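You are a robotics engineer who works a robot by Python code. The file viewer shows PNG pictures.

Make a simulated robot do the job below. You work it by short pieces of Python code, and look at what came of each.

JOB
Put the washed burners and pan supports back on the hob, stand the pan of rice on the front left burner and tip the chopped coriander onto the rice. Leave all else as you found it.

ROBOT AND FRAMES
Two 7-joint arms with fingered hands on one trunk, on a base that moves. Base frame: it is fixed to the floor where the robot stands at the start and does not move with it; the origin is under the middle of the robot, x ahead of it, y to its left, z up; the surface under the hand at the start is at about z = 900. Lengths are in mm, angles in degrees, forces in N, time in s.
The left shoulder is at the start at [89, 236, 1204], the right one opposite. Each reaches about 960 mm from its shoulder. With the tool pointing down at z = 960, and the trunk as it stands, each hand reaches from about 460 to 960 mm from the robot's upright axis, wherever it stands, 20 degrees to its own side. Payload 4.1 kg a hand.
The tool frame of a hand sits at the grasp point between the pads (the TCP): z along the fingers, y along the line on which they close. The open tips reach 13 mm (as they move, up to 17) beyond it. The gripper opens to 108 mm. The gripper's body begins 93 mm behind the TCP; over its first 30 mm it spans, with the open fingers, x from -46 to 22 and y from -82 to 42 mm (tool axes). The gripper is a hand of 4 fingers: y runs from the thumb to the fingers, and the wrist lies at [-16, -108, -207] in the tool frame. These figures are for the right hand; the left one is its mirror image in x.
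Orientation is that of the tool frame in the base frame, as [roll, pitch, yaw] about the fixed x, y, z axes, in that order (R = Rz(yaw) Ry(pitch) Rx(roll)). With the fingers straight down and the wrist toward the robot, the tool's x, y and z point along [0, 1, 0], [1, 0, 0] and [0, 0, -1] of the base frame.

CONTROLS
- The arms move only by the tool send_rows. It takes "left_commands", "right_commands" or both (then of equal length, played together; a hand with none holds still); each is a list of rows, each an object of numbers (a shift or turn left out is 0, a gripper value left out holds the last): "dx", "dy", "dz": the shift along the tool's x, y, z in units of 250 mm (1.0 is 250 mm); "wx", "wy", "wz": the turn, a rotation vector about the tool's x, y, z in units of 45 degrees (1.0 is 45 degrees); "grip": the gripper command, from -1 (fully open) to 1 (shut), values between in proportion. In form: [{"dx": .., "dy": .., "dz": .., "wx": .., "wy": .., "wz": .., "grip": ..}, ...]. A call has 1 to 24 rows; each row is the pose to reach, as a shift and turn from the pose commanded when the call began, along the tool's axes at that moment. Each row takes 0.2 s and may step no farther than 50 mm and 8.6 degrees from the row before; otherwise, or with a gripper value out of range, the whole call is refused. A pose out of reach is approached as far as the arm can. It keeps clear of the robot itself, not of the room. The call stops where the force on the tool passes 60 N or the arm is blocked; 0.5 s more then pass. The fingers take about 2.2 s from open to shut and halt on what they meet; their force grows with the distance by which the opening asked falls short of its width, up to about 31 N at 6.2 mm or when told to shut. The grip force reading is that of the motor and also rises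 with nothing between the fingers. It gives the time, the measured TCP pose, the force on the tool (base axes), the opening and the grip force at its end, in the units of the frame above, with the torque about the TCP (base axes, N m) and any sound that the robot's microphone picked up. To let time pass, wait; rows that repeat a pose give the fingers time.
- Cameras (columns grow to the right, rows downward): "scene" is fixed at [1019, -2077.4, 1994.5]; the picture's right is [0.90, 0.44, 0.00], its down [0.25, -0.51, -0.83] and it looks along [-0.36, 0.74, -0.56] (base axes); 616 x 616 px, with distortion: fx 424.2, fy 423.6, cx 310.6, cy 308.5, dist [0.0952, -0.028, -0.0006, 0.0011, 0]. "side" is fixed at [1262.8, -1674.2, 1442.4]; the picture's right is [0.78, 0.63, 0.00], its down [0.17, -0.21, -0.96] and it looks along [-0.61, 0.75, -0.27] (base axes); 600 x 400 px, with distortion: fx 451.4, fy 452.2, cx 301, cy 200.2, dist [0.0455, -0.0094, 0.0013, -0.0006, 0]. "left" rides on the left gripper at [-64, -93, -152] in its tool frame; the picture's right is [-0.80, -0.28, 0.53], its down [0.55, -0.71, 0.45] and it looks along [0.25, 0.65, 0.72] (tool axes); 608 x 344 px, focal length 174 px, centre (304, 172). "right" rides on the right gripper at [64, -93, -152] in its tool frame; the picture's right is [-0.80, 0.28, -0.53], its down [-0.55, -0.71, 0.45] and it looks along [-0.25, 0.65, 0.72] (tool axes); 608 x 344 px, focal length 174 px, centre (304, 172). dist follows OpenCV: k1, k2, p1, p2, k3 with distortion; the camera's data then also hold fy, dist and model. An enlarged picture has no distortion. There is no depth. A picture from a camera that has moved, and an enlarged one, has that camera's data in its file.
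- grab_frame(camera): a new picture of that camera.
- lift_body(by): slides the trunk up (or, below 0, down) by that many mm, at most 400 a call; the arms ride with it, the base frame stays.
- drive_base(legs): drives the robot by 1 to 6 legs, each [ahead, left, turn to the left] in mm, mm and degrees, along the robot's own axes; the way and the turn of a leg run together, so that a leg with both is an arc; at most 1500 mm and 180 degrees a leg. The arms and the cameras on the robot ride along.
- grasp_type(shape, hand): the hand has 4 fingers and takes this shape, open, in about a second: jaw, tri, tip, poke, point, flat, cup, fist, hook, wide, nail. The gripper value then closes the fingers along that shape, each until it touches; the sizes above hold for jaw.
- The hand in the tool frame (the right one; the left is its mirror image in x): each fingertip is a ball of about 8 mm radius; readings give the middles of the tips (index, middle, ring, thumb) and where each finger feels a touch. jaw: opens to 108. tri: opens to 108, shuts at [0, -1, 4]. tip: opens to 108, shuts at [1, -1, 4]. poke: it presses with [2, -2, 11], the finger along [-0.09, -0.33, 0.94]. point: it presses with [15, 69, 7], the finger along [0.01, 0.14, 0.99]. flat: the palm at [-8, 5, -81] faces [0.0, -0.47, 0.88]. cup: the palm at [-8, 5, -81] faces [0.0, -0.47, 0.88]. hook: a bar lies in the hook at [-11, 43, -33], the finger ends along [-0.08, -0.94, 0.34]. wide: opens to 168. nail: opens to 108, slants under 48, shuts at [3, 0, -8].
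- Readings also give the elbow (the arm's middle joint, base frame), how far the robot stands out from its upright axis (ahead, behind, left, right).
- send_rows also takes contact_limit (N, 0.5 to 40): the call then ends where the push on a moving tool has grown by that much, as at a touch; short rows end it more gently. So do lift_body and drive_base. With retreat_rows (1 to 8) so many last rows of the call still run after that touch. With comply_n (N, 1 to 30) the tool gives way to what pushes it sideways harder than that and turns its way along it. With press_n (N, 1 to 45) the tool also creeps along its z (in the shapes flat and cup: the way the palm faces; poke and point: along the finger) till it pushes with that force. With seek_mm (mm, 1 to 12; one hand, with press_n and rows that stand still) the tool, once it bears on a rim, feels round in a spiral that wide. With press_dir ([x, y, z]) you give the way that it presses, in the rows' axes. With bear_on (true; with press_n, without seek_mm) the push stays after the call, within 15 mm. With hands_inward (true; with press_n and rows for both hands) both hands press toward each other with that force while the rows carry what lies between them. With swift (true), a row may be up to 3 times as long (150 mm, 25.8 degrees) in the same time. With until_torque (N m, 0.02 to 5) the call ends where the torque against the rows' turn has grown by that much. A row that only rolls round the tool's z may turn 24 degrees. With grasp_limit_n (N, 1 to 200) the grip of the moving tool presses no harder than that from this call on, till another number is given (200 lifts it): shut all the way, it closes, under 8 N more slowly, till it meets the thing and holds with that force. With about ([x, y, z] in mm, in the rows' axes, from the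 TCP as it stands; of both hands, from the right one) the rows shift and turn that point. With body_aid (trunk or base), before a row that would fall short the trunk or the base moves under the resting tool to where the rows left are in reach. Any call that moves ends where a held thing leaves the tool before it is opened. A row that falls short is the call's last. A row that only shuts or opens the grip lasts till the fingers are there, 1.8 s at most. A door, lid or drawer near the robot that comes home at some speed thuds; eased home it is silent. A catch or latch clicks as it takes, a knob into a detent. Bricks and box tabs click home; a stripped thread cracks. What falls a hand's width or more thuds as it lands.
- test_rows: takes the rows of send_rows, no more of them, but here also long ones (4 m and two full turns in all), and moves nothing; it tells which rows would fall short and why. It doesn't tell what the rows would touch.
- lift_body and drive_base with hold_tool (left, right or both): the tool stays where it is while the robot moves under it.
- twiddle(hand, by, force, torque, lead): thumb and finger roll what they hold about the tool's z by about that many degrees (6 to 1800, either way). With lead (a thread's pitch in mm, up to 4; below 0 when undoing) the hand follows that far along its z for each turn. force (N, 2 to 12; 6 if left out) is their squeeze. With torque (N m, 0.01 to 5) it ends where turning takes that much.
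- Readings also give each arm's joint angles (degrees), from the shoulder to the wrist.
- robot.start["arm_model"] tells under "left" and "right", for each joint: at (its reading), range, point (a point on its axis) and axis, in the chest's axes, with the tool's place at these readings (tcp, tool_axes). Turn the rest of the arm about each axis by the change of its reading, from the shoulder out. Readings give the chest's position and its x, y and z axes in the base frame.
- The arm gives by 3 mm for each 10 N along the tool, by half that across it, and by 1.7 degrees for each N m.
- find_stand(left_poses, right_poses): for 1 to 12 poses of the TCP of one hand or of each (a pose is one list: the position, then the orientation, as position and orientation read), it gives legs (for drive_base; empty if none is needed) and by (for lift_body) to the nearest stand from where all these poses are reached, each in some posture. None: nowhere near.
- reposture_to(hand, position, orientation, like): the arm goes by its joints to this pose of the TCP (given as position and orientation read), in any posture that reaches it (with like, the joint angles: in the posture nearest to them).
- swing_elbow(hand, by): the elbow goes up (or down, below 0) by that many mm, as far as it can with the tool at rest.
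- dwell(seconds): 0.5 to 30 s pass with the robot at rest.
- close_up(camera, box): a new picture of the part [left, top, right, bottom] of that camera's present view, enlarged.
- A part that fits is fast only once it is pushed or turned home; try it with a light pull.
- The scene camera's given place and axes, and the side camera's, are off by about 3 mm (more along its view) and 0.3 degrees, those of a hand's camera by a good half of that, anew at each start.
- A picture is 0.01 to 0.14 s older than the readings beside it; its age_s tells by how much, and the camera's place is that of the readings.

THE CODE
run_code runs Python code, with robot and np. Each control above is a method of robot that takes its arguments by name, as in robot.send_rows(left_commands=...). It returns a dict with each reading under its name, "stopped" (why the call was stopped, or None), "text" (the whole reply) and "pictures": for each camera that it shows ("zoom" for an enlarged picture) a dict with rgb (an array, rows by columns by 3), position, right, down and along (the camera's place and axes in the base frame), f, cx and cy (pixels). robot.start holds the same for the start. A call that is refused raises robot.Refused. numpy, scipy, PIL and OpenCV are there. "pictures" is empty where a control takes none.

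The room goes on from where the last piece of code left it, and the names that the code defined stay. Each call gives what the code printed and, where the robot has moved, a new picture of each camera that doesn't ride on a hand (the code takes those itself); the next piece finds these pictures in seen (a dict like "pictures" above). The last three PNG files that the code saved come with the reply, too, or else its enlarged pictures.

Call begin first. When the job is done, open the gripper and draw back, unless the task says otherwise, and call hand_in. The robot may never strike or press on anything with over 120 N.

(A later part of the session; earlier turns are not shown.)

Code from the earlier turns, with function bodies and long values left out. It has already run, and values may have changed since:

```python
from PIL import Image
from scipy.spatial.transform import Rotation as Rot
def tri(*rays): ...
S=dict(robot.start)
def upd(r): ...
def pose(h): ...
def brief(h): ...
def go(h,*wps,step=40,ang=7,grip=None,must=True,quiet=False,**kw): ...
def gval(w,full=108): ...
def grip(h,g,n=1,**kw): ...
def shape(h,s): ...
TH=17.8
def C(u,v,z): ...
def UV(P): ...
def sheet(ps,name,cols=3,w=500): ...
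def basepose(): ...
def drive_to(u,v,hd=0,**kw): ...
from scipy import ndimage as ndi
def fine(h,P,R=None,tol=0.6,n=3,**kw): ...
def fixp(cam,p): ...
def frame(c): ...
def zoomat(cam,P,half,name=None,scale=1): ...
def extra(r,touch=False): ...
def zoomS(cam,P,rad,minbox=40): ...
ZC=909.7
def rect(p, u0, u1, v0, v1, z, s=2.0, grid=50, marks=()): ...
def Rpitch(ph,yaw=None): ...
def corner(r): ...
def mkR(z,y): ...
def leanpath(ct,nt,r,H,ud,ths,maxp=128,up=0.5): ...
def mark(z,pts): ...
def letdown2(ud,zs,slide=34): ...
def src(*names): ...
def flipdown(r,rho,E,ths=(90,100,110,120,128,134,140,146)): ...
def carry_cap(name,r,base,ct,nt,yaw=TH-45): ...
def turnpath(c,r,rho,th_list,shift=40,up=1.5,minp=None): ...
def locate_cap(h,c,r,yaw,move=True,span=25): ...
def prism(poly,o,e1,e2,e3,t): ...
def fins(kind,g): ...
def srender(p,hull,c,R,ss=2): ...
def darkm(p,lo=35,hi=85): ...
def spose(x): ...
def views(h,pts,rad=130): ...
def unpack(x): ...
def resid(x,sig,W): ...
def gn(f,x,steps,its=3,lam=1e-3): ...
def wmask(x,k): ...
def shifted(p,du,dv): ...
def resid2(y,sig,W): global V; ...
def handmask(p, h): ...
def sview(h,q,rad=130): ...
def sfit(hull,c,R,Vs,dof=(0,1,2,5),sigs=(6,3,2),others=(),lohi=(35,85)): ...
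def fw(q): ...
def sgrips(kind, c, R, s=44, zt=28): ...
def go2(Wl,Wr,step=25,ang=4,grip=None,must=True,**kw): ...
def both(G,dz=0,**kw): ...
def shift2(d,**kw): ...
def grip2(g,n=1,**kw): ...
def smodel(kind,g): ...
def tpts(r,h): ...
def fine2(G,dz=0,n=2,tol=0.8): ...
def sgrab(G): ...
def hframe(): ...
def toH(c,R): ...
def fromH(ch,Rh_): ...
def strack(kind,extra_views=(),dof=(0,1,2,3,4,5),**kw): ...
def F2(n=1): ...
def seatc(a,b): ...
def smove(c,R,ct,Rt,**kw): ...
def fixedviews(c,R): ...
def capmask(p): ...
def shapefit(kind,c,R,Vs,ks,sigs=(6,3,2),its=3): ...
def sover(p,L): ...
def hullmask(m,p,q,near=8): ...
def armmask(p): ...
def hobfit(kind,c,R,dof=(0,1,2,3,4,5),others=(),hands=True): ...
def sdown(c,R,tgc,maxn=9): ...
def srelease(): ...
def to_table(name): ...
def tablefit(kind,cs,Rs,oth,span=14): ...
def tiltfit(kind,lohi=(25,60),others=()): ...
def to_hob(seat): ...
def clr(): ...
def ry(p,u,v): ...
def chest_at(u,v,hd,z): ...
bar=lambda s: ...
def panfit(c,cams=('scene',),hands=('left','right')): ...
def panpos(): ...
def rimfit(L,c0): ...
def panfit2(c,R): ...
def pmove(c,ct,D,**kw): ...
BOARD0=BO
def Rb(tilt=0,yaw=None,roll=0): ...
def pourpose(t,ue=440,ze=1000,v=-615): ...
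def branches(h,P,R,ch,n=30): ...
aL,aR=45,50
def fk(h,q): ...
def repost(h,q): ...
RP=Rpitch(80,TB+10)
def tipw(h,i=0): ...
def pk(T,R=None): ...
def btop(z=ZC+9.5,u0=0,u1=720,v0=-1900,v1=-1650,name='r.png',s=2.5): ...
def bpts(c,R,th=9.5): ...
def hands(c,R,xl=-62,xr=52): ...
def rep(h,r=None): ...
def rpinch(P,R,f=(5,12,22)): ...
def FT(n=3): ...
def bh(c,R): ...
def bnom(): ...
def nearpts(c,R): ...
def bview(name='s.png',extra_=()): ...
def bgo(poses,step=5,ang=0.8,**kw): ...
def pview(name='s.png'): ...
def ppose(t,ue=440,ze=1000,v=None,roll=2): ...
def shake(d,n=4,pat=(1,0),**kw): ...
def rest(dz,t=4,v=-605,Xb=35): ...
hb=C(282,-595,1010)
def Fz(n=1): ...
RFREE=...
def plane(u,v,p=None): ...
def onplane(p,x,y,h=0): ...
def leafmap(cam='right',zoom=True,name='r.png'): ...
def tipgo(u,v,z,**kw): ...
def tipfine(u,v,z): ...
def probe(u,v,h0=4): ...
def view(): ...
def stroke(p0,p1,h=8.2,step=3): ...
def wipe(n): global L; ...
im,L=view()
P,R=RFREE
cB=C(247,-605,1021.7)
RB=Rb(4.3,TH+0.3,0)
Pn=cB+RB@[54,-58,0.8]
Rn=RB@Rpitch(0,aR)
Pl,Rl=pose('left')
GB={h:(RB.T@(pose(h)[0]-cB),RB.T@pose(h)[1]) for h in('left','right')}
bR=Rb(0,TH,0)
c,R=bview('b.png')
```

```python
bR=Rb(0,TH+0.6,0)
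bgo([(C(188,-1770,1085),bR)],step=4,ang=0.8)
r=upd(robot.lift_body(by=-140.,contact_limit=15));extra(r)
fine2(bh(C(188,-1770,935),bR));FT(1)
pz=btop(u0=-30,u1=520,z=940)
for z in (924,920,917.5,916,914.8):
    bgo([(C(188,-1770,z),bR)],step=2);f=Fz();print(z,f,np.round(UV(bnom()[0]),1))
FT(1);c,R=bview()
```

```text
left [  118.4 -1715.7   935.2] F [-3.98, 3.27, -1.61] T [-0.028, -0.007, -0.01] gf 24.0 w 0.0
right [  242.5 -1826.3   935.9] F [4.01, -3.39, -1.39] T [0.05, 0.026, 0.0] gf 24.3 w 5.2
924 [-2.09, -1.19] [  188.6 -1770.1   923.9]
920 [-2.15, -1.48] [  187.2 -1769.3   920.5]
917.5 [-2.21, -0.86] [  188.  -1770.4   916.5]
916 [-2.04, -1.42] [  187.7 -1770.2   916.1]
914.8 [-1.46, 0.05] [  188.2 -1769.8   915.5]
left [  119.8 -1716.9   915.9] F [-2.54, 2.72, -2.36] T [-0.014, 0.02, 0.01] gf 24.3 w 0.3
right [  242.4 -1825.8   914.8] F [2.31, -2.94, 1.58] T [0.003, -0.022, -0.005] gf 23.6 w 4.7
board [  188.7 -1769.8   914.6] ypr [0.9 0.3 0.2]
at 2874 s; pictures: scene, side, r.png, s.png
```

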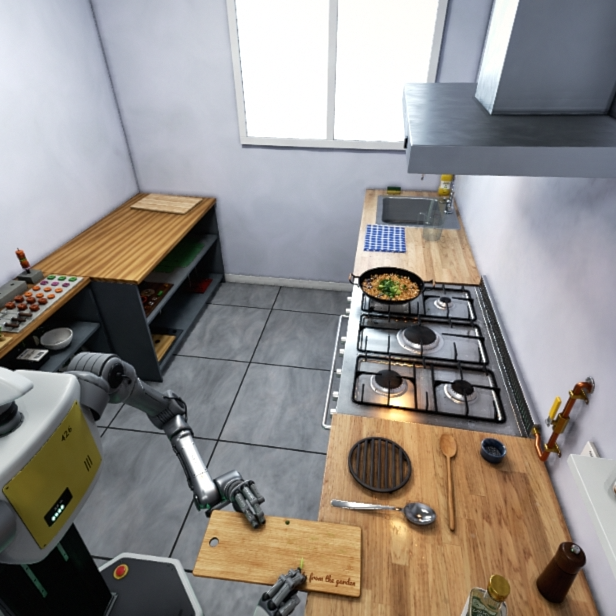

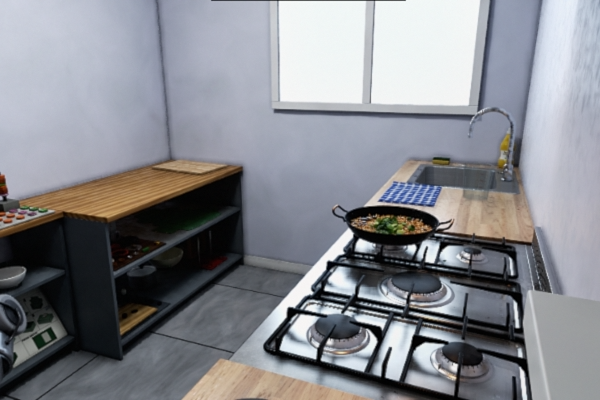

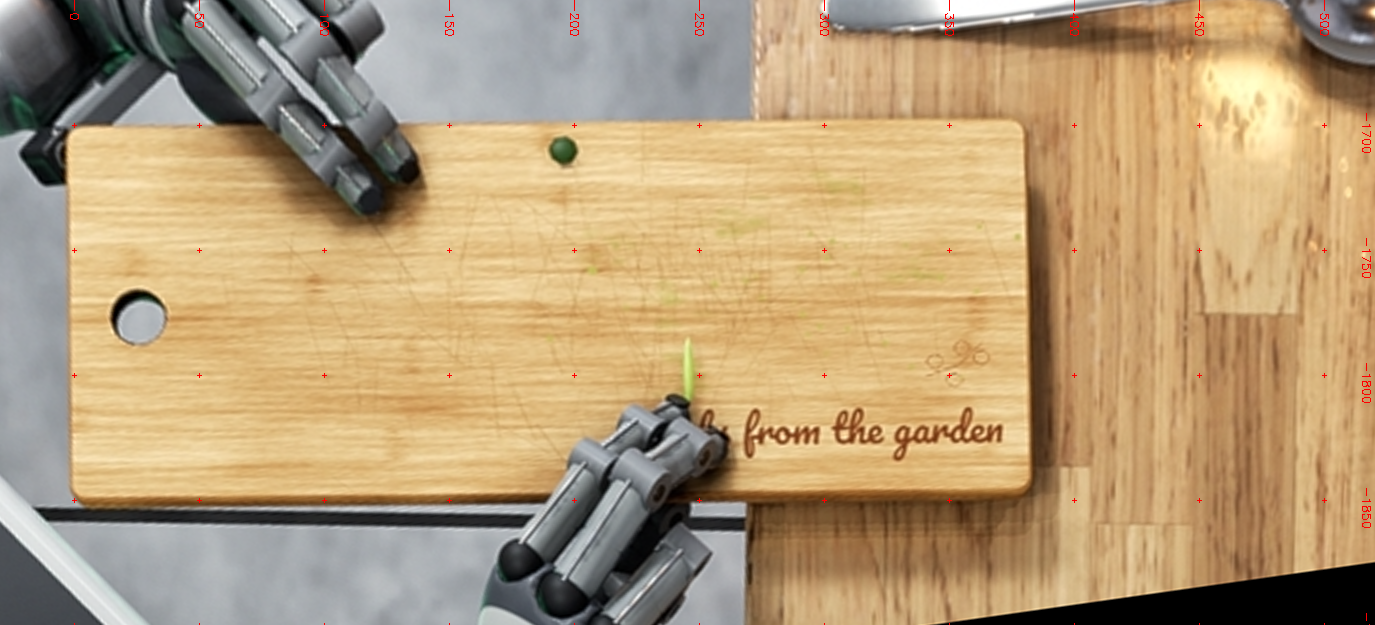

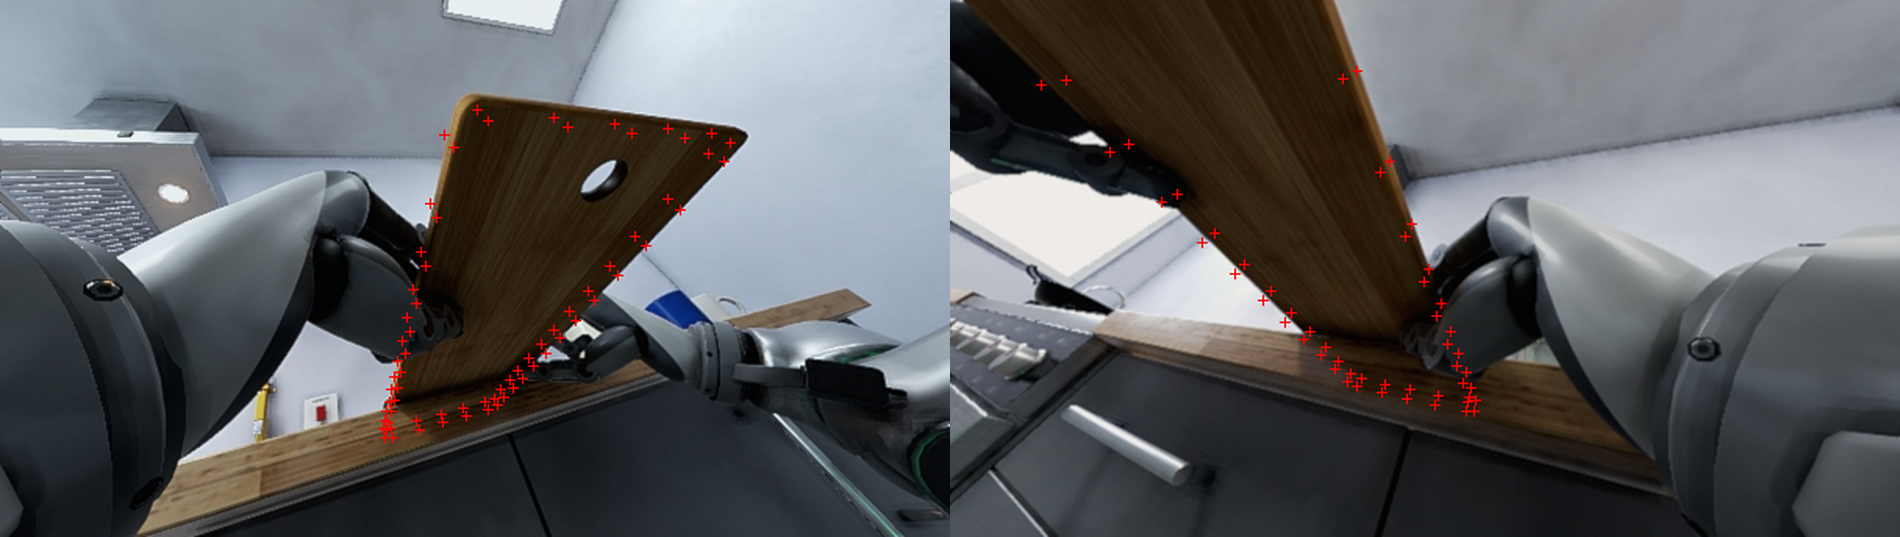

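```python
grip('right',1,n=1,grasp_limit_n=8);grip('right',gval(10),n=2);grip('right',gval(18),n=2);rep('right');rep('left')
grip('right',gval(30),n=2)
P,R=pose('right');go('right',(P-R[:,2]*50,R),step=8)
P2=pose('right')[0];go('right',(P2+C(0,-10,0),R),step=8)
bc=C(187.5,-1770.5,ZC+4.75)
rpinch(bc+bR@[-67,-58,0.6],bR@Rpitch(0,aR),f=(5,12))
shift2(C(123,0,0.2),step=3)
FT(1)
pz=btop(u0=50,u1=720)
```

```text
right [  240.6 -1825.1   916.1] w 19.0 gf 0.1 F [ 0.  -0.1 -0. ] T [-0. -0.  0.] tips [[235.2, -1815.8, 932.5], [249.9, -1828.0, 933.2], [242.0, -1823.0, 898.4]] touch [None, None, None, None]
left [  120.8 -1718.5   915.3] w 0.5 gf 24.2 F [ 0.3 -0.1 -1.7] T [0.  0.  0.1] tips [[116.7, -1728.7, 922.9], [130.2, -1713.9, 924.0], [122.8, -1721.3, 905.4]] touch [[117.0, -1729.0, 918.0], [131.0, -1714.0, 919.0], None, [122.0, -1722.0, 910.0]]
right [  121.4 -1828.4   917.3] w 13.9 gf 0.0 F [ 0.1 -0.   0.2] T [0.  0.1 0. ] tips [[117.7, -1818.4, 933.1], [130.8, -1829.9, 932.2], [123.3, -1826.5, 901.5]] touch [None, None, None, None]
dz -2.6315892895360093
right [  121.  -1827.7   914.8] w 2.7 gf 12.1 F [0.9 0.4 0.8] T [0.1 0.  0. ] tips [[116.5, -1819.0, 923.7], [131.1, -1830.5, 924.4], [121.9, -1824.5, 904.3]] touch [[115.0, -1818.0, 918.0], [131.0, -1831.0, 918.0], None, [122.0, -1825.0, 909.0]]
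left [  120.7 -1718.4   915.2] w 2.0 gf 23.5 F [-0.   0.1 -2.3] T [ 0.1 -0.1 -0. ] tips [[116.5, -1728.3, 923.1], [133.7, -1710.4, 923.4], [122.1, -1721.3, 903.4]] touch [[116.0, -1728.0, 918.0], [133.0, -1711.0, 919.0], None, [122.0, -1721.0, 910.0]]
left [  244.4 -1717.8   915.3] F [0.16, -0.71, -2.85] T [-0.001, -0.036, -0.03] gf 24.3 w 1.9
right [  242.9 -1828.2   914.8] F [-1.37, 0.65, 3.0] T [0.054, 0.02, 0.03] gf 12.1 w 2.8
at 2914 s; pictures: scene, side, r.png
```

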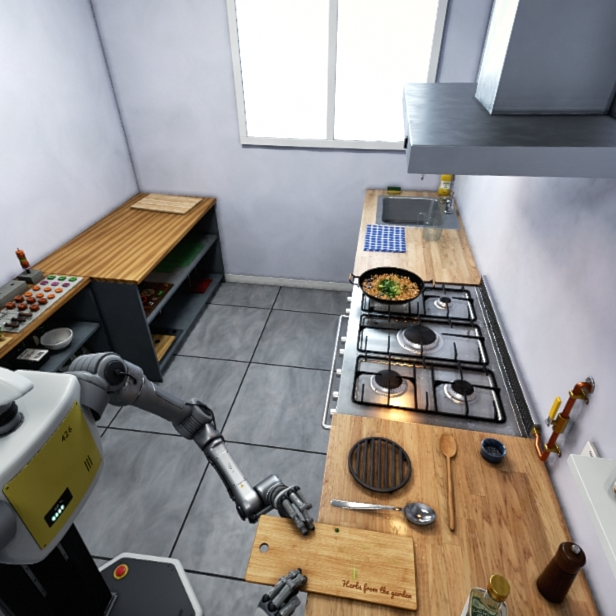

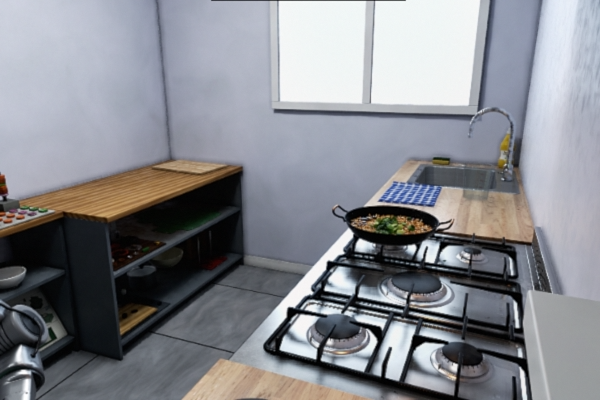

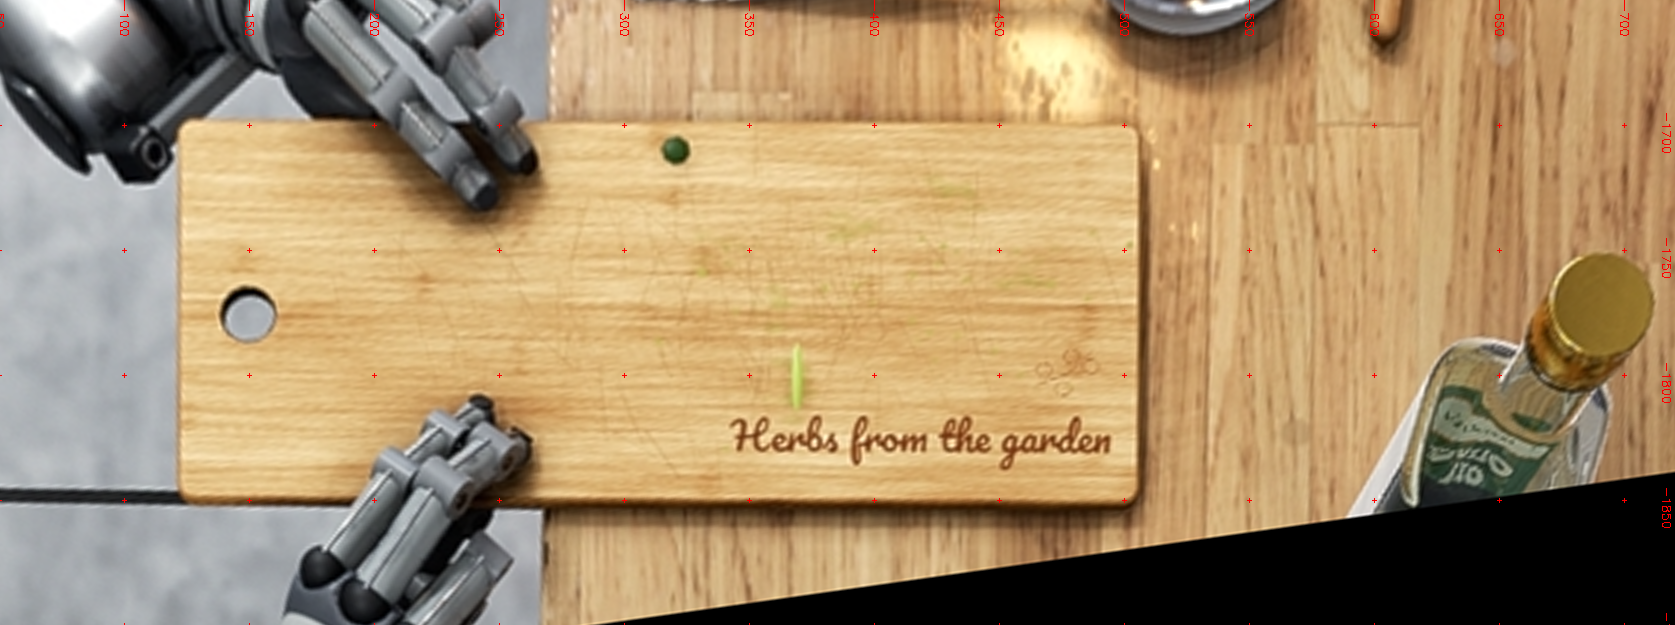

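```python
grip2(1,n=1,grasp_limit_n=6);grip2(gval(10),n=2);grip2(gval(18),n=2);grip2(gval(32),n=2);FT(1)
Pl,Rl=pose('left');Pr,Rr=pose('right')
go2([(Pl-Rl[:,2]*55,Rl)],[(Pr-Rr[:,2]*55,Rr)],step=8)
go2([(C(150,-1590,915),Rl),(C(110,-1540,1030),Rpitch(0,TH-30))],[(C(170,-1980,915),Rr),(C(170,-1990,1030),Rr)],step=20)
r=upd(robot.lift_body(by=70.));extra(r)
shape('right','poke')
go('right',(C(170,-1990,1060),Rpitch(35,TH+30)),(C(130,-1930,1050),Rpitch(70,TH+15)),pk(C(150,-1830,ZC+60),RP),step=25,ang=6)
brief('right');print(np.round(UV(np.array(S['right_elbow']))))
hz=zoomS('right',C(148,-1773,ZC+10),45)
Image.fromarray(rect(hz,108,188,-1813,-1733,ZC+9.5,s=8,grid=10)).save('h.png')
pz=btop(u0=50,u1=720)
```

```text
left [  244.3 -1717.6   915.7] F [-0.17, 0.06, -0.22] T [0.002, 0.005, 0.01] gf 0.1 w 29.9
right [  243.4 -1828.3   913.5] F [-0.14, 0.32, -0.04] T [0.002, 0.005, -0.02] gf 0.0 w 31.0
right P [  704.3 -1698.7   972.1] O [170.    0.2 117.5] F [0.  0.3 0.6] T [0.0, -0.01, 0.01] w 0.0 gf 0.1 q [ 34  27 -58 126   1 -93  64]
[  -93. -2164.  1018.]
at 2932 s; pictures: scene, side, h.png, r.png
```

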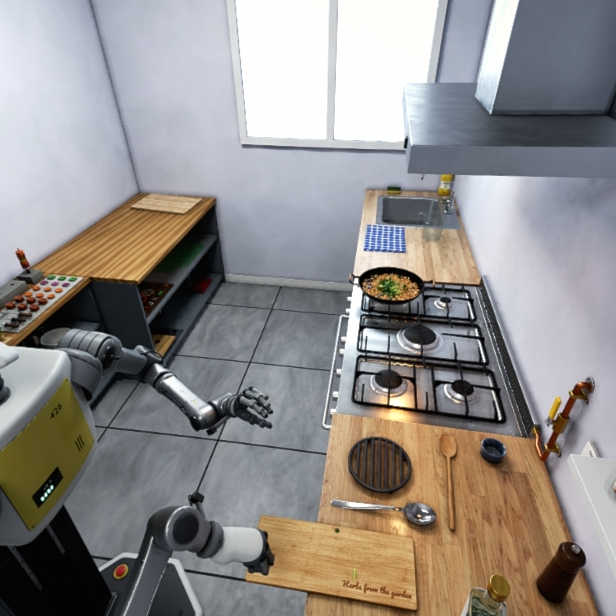

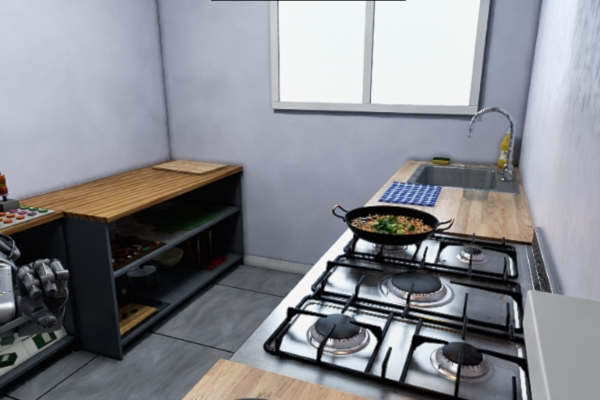

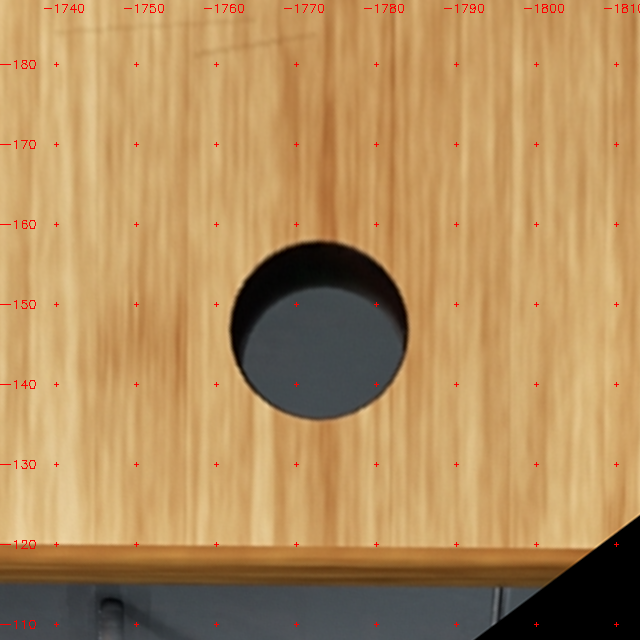

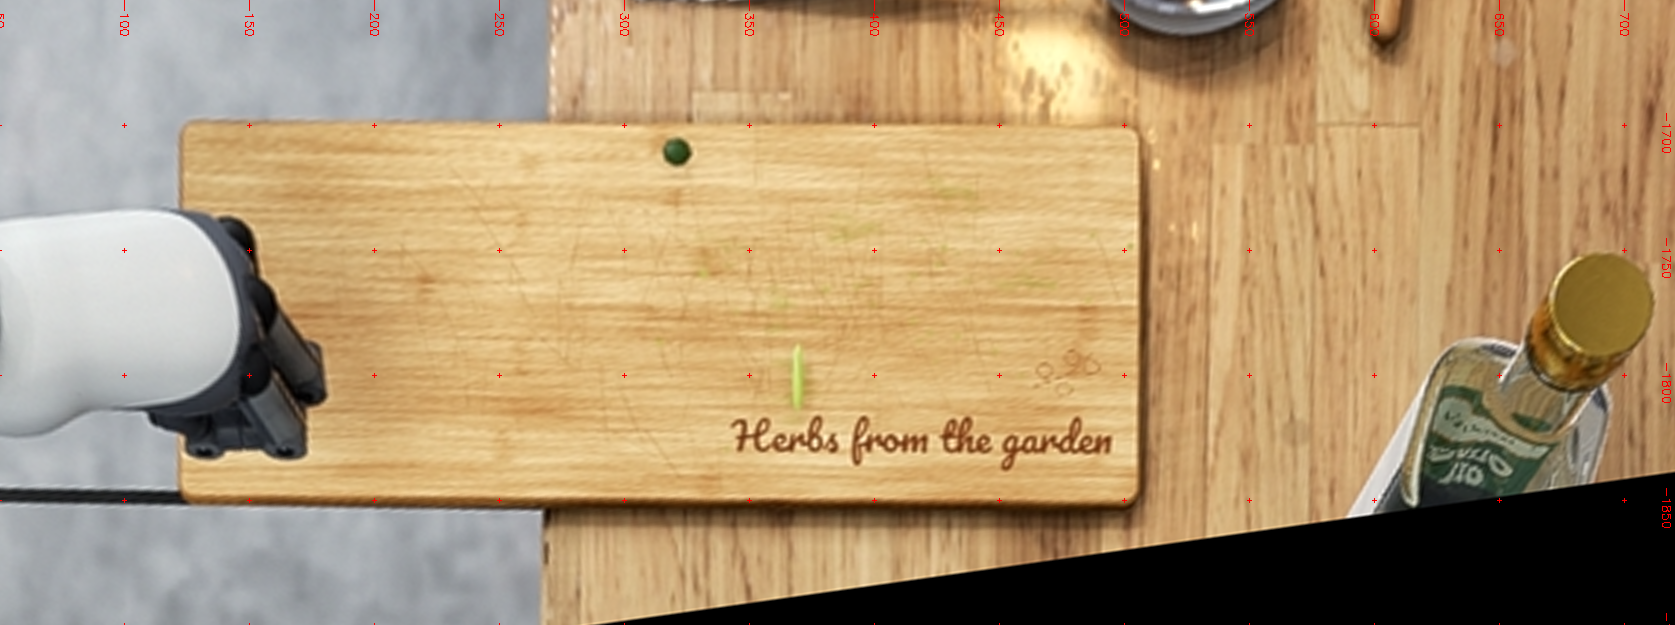

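```python
RS=RP
tipgo(147,-1773.5,ZC+40,step=15);tipgo(147,-1773.5,ZC+22,step=8);tipfine(147,-1773.5,ZC+22)
P,R=pose('right');off=P-tipw('right');print(UV(tipw('right')))
go('right',(C(147,-1773.5,ZC+9.2)+off,RP),step=1.5);rep('right')
go('right',(C(153,-1773.5,ZC+9.2)+off,RP),step=1.5)
go('right',(C(235,-1774,ZC+9.2)+off,RP),step=3);rep('right')
pz=btop(u0=150,u1=720)
sheet([frame('right'),frame('left')],'s.png',2,950)
```

```text
[  147.5 -1773.2   930.8]
right [  145.8 -1774.7   922.5] w 0.0 gf 0.0 F [ 0.  -0.1 -0. ] T [-0.1 -0.   0. ] tips [[147.1, -1771.9, 919.8], [134.9, -1787.2, 972.4], [134.3, -1771.3, 966.4]] touch [None, None, None, None]
right [  234.2 -1777.4   921.4] w 0.0 gf 0.0 F [-0.7  0.1  0.3] T [-0.  -0.   0.1] tips [[234.8, -1773.9, 917.7], [223.6, -1789.6, 971.4], [221.8, -1773.6, 963.4]] touch [[242.0, -1778.0, 918.0], None, None, None]
at 2948 s; pictures: scene, side, r.png, s.png
```

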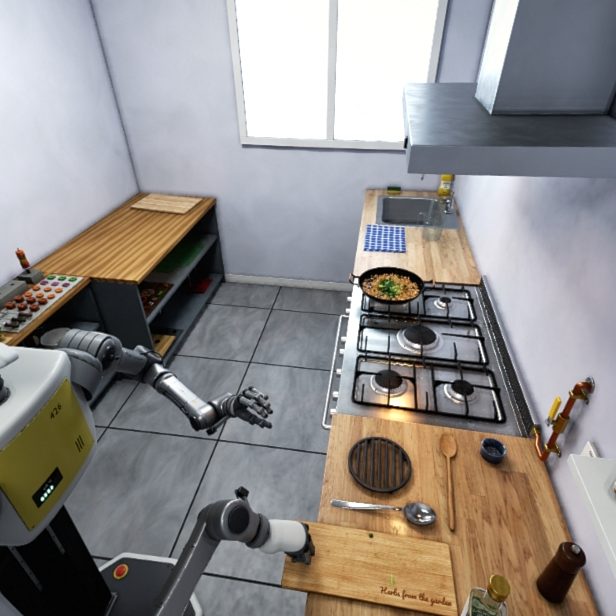

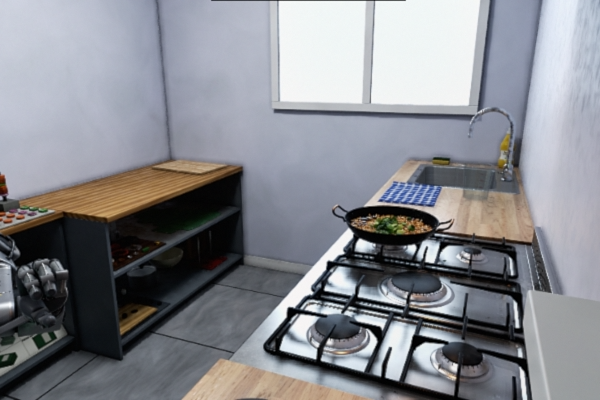

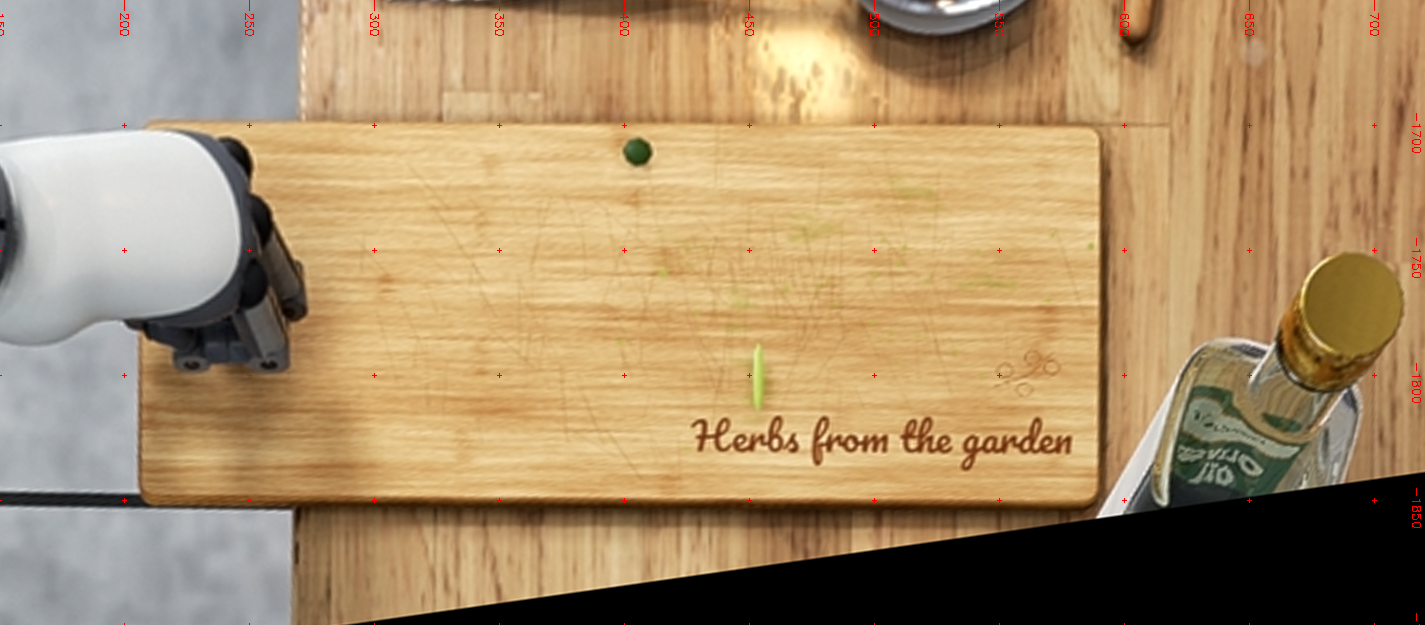

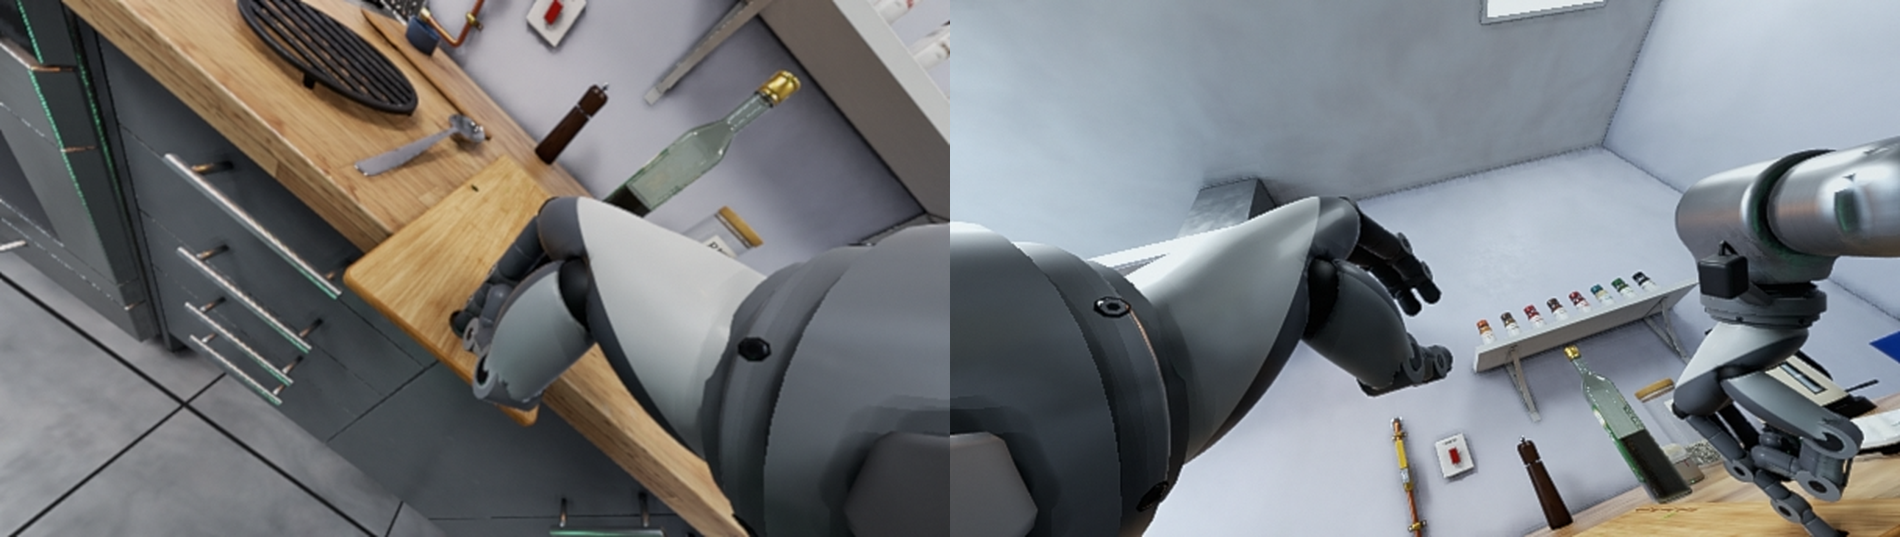

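```python
P,R=pose('right')
go('right',(P+C(8,-0.3,1.6),RP),(P+C(78,-2.0,1.6),RP),step=2.5,contact_limit=6);rep('right')
P,R=pose('right');go('right',(P+C(-2.5,0,0),RP),(P+C(-2.5,0,20),RP),step=2)
go('right',(P+C(-60,-20,130),RP),step=20)
go('right',(C(150,-1950,1130),Rpitch(40,TH+20)),step=25,ang=6)
p2=fixp('scene',robot.close_up(camera='scene',box=[300,416,520,616])['pictures']['zoom'])
sheet([BOARD0[2],p2],'s.png',2,950)
pz=btop(u0=220,u1=760)
```

```text
right [  310.5 -1780.4   922.3] w 0.0 gf 0.0 F [ 0.2  0.2 -0.2] T [-0. -0.  0.] tips [[309.8, -1777.1, 919.6], [300.0, -1792.5, 972.3], [298.2, -1776.5, 964.3]] touch [None, None, None, None]
at 2963 s; pictures: scene, side, s.png, r.png
```

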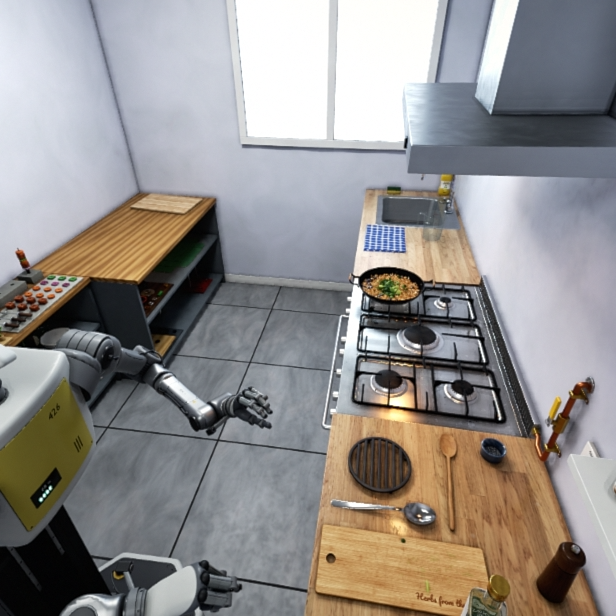

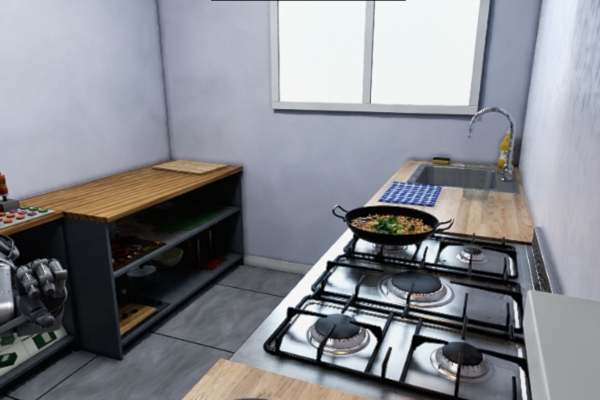

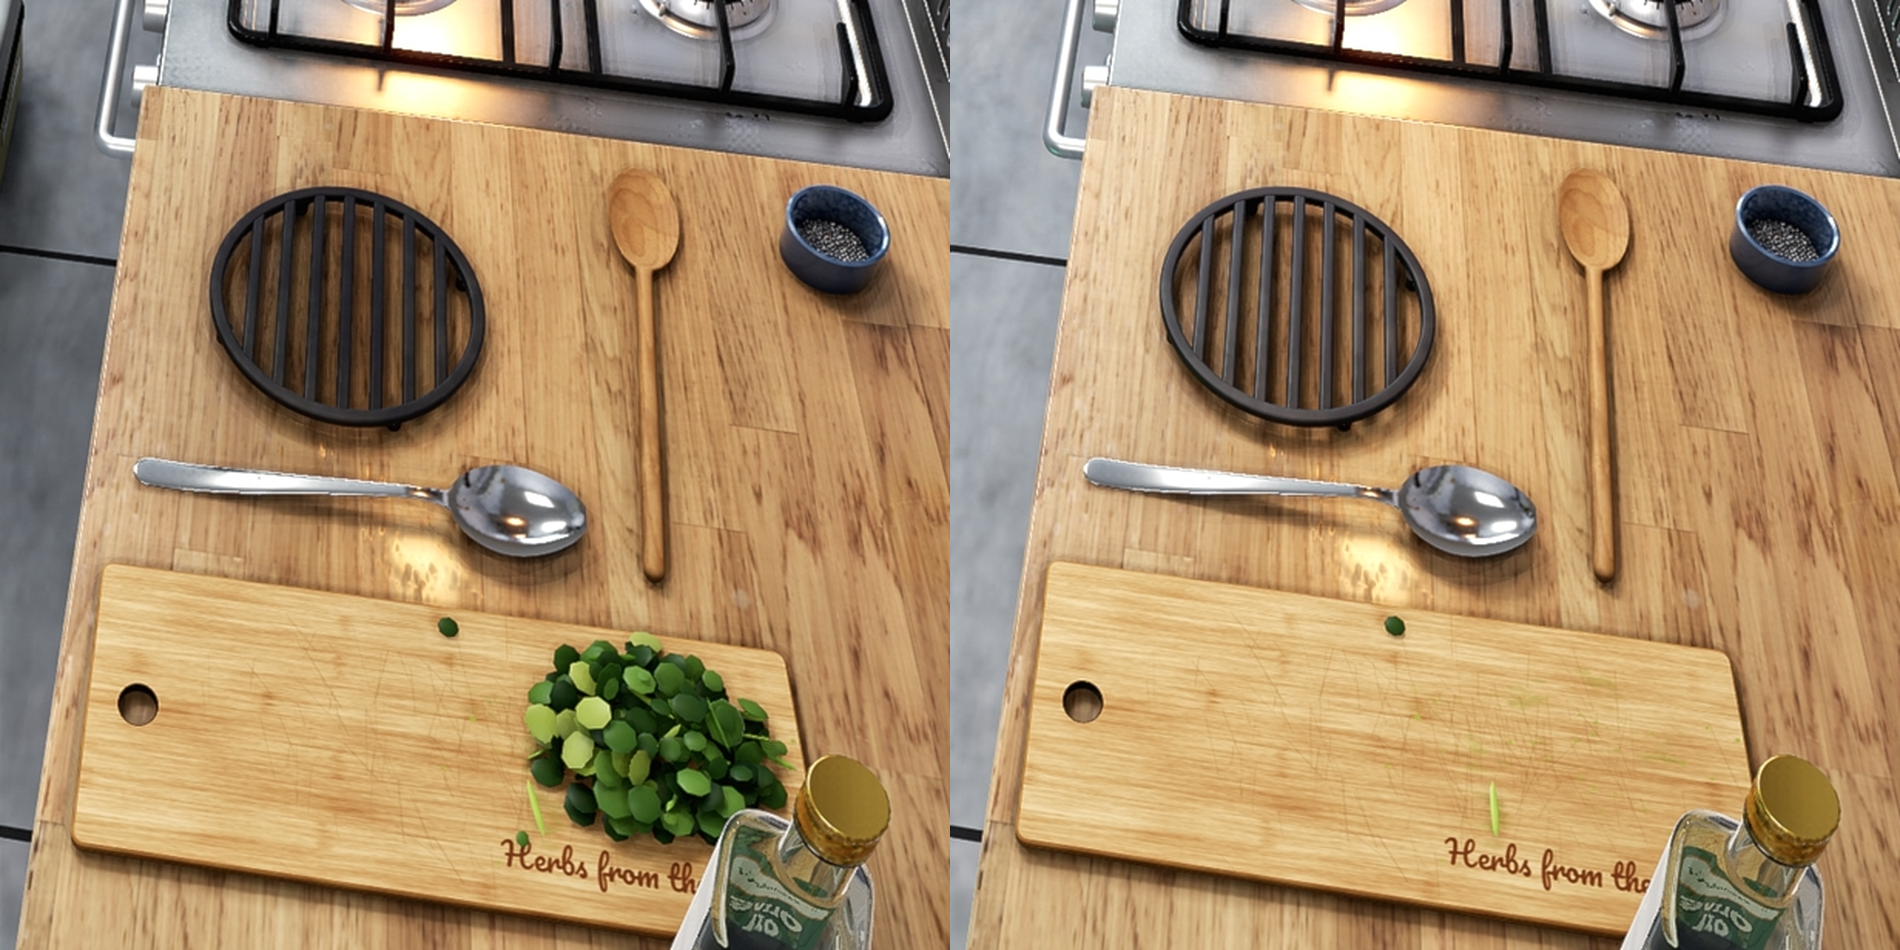

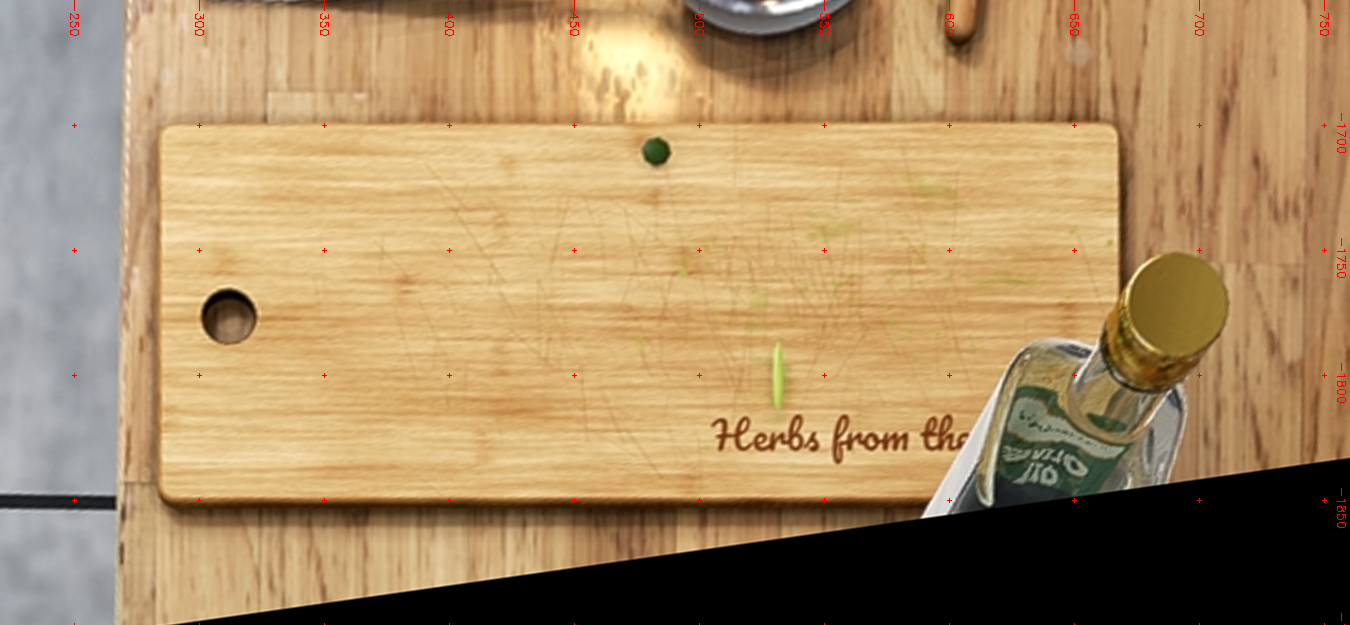

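```python
r=upd(robot.lift_body(by=100.));extra(r)
drive_to(-330,-800,0)
B,hd=basepose();bu,bv=UV(B)[:2]
a=zoomat('scene',C(660,-640,900),70);b=zoomat('side',C(660,-640,900),50)
def greens(p,minpx=15):
    f=np.asarray(p['rgb'],float);m=(f[...,1]>f[...,0]*1.2+4)&(f[...,1]>f[...,2]*1.25+4);lab,n=ndi.label(m)
    return [(np.round(ndi.center_of_mass(lab==k)[::-1],1),int((lab==k).sum())) for k in range(1,n+1) if (lab==k).sum()>minpx]
ga,gb=greens(a),greens(b);print(ga,gb)
sheet([a,b],'s.png',2,900)
brief('left');brief('right')
```

```text
base [-331.6 -807.9] 0.5
[(array([254.8, 336.2]), 702)] [(array([221.8, 216. ]), 606)]
left P [ 329.9 -467.5 1199.4] O [90.  -0.2 78.2] F [ 0.7  0.8 -0.3] T [0.0, -0.02, 0.02] w 30.0 gf 0.1 q [-13  45 -23 126  41  36 -10]
right P [ 497.8 -844.1 1229.7] O [129.9   0.  128.3] F [1.4 0.5 0.6] T [0.01, 0.02, 0.03] w 0.0 gf 0.0 q [ 14  50 -41 140 -24 -51  67]
at 2970 s; pictures: scene, side, s.png
```

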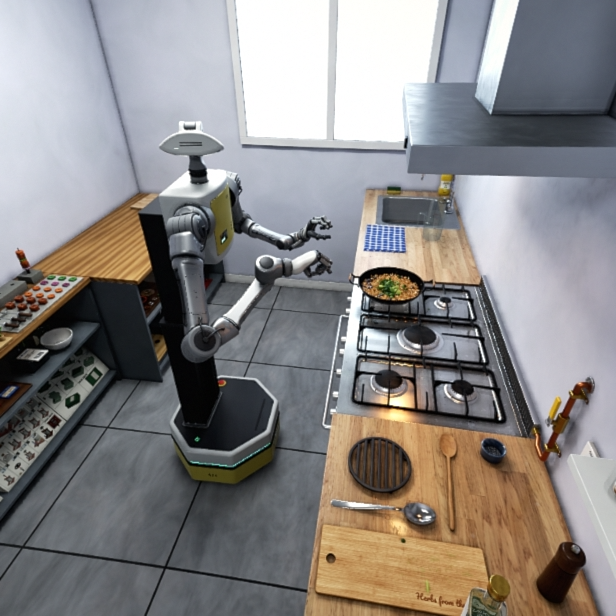

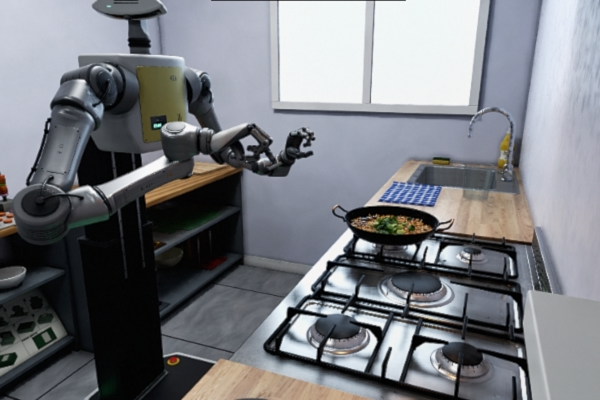

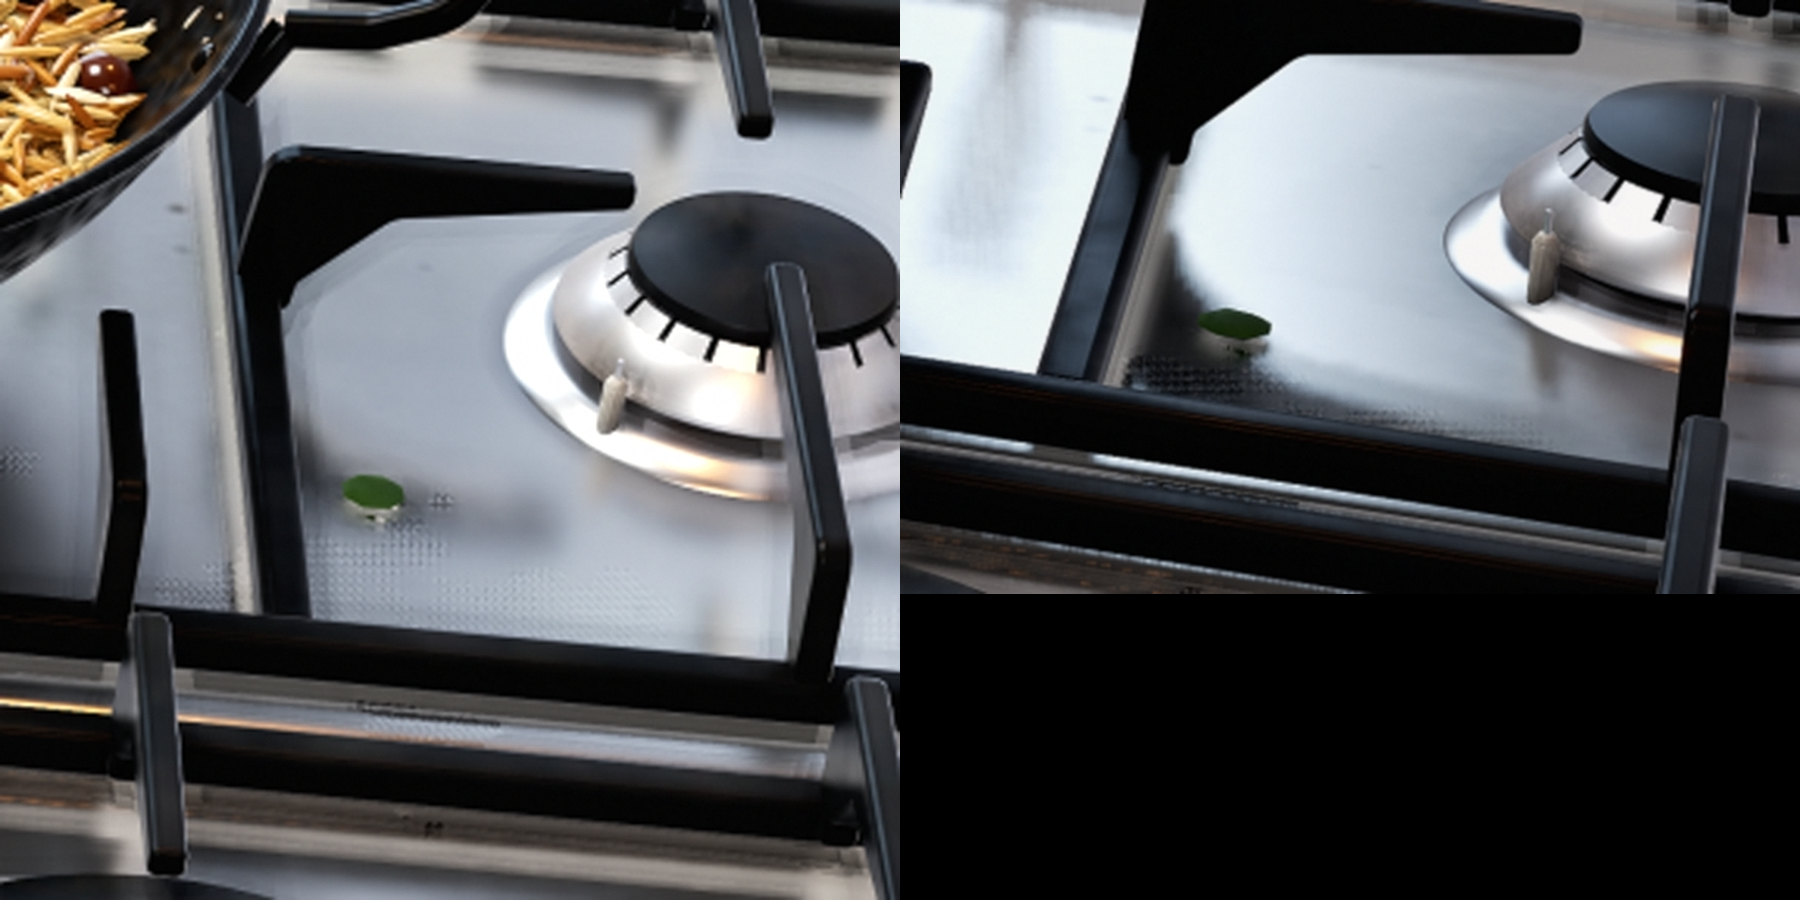

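```python
print(UV(tri(ry(a,*ga[0][0]),ry(b,*gb[0][0]))[0]))
shape('right','jaw');shape('left','jaw')
go('right',(C(430,-900,1200),Rpitch(85,TH+15)),step=25,ang=6)
v1=frame('right');z1=zoomS('right',C(520,-620,950),190)
go('right',(C(450,-1250,1200),Rpitch(85,TH+5)),step=25,ang=6)
v2=frame('right');z2=zoomS('right',C(580,-1020,930),230)
sheet([v1,z1,v2,z2],'s.png',2,980)
cc,RR,ov=panfit2(C(466.5,-595,991),np.eye(3))
```

```text
[ 641.4 -649.8  898. ]
rim [ 466.3 -592.6  990.2] tilt [ 0.2 -0.3] 61
at 2979 s; pictures: scene, side, s.png
```

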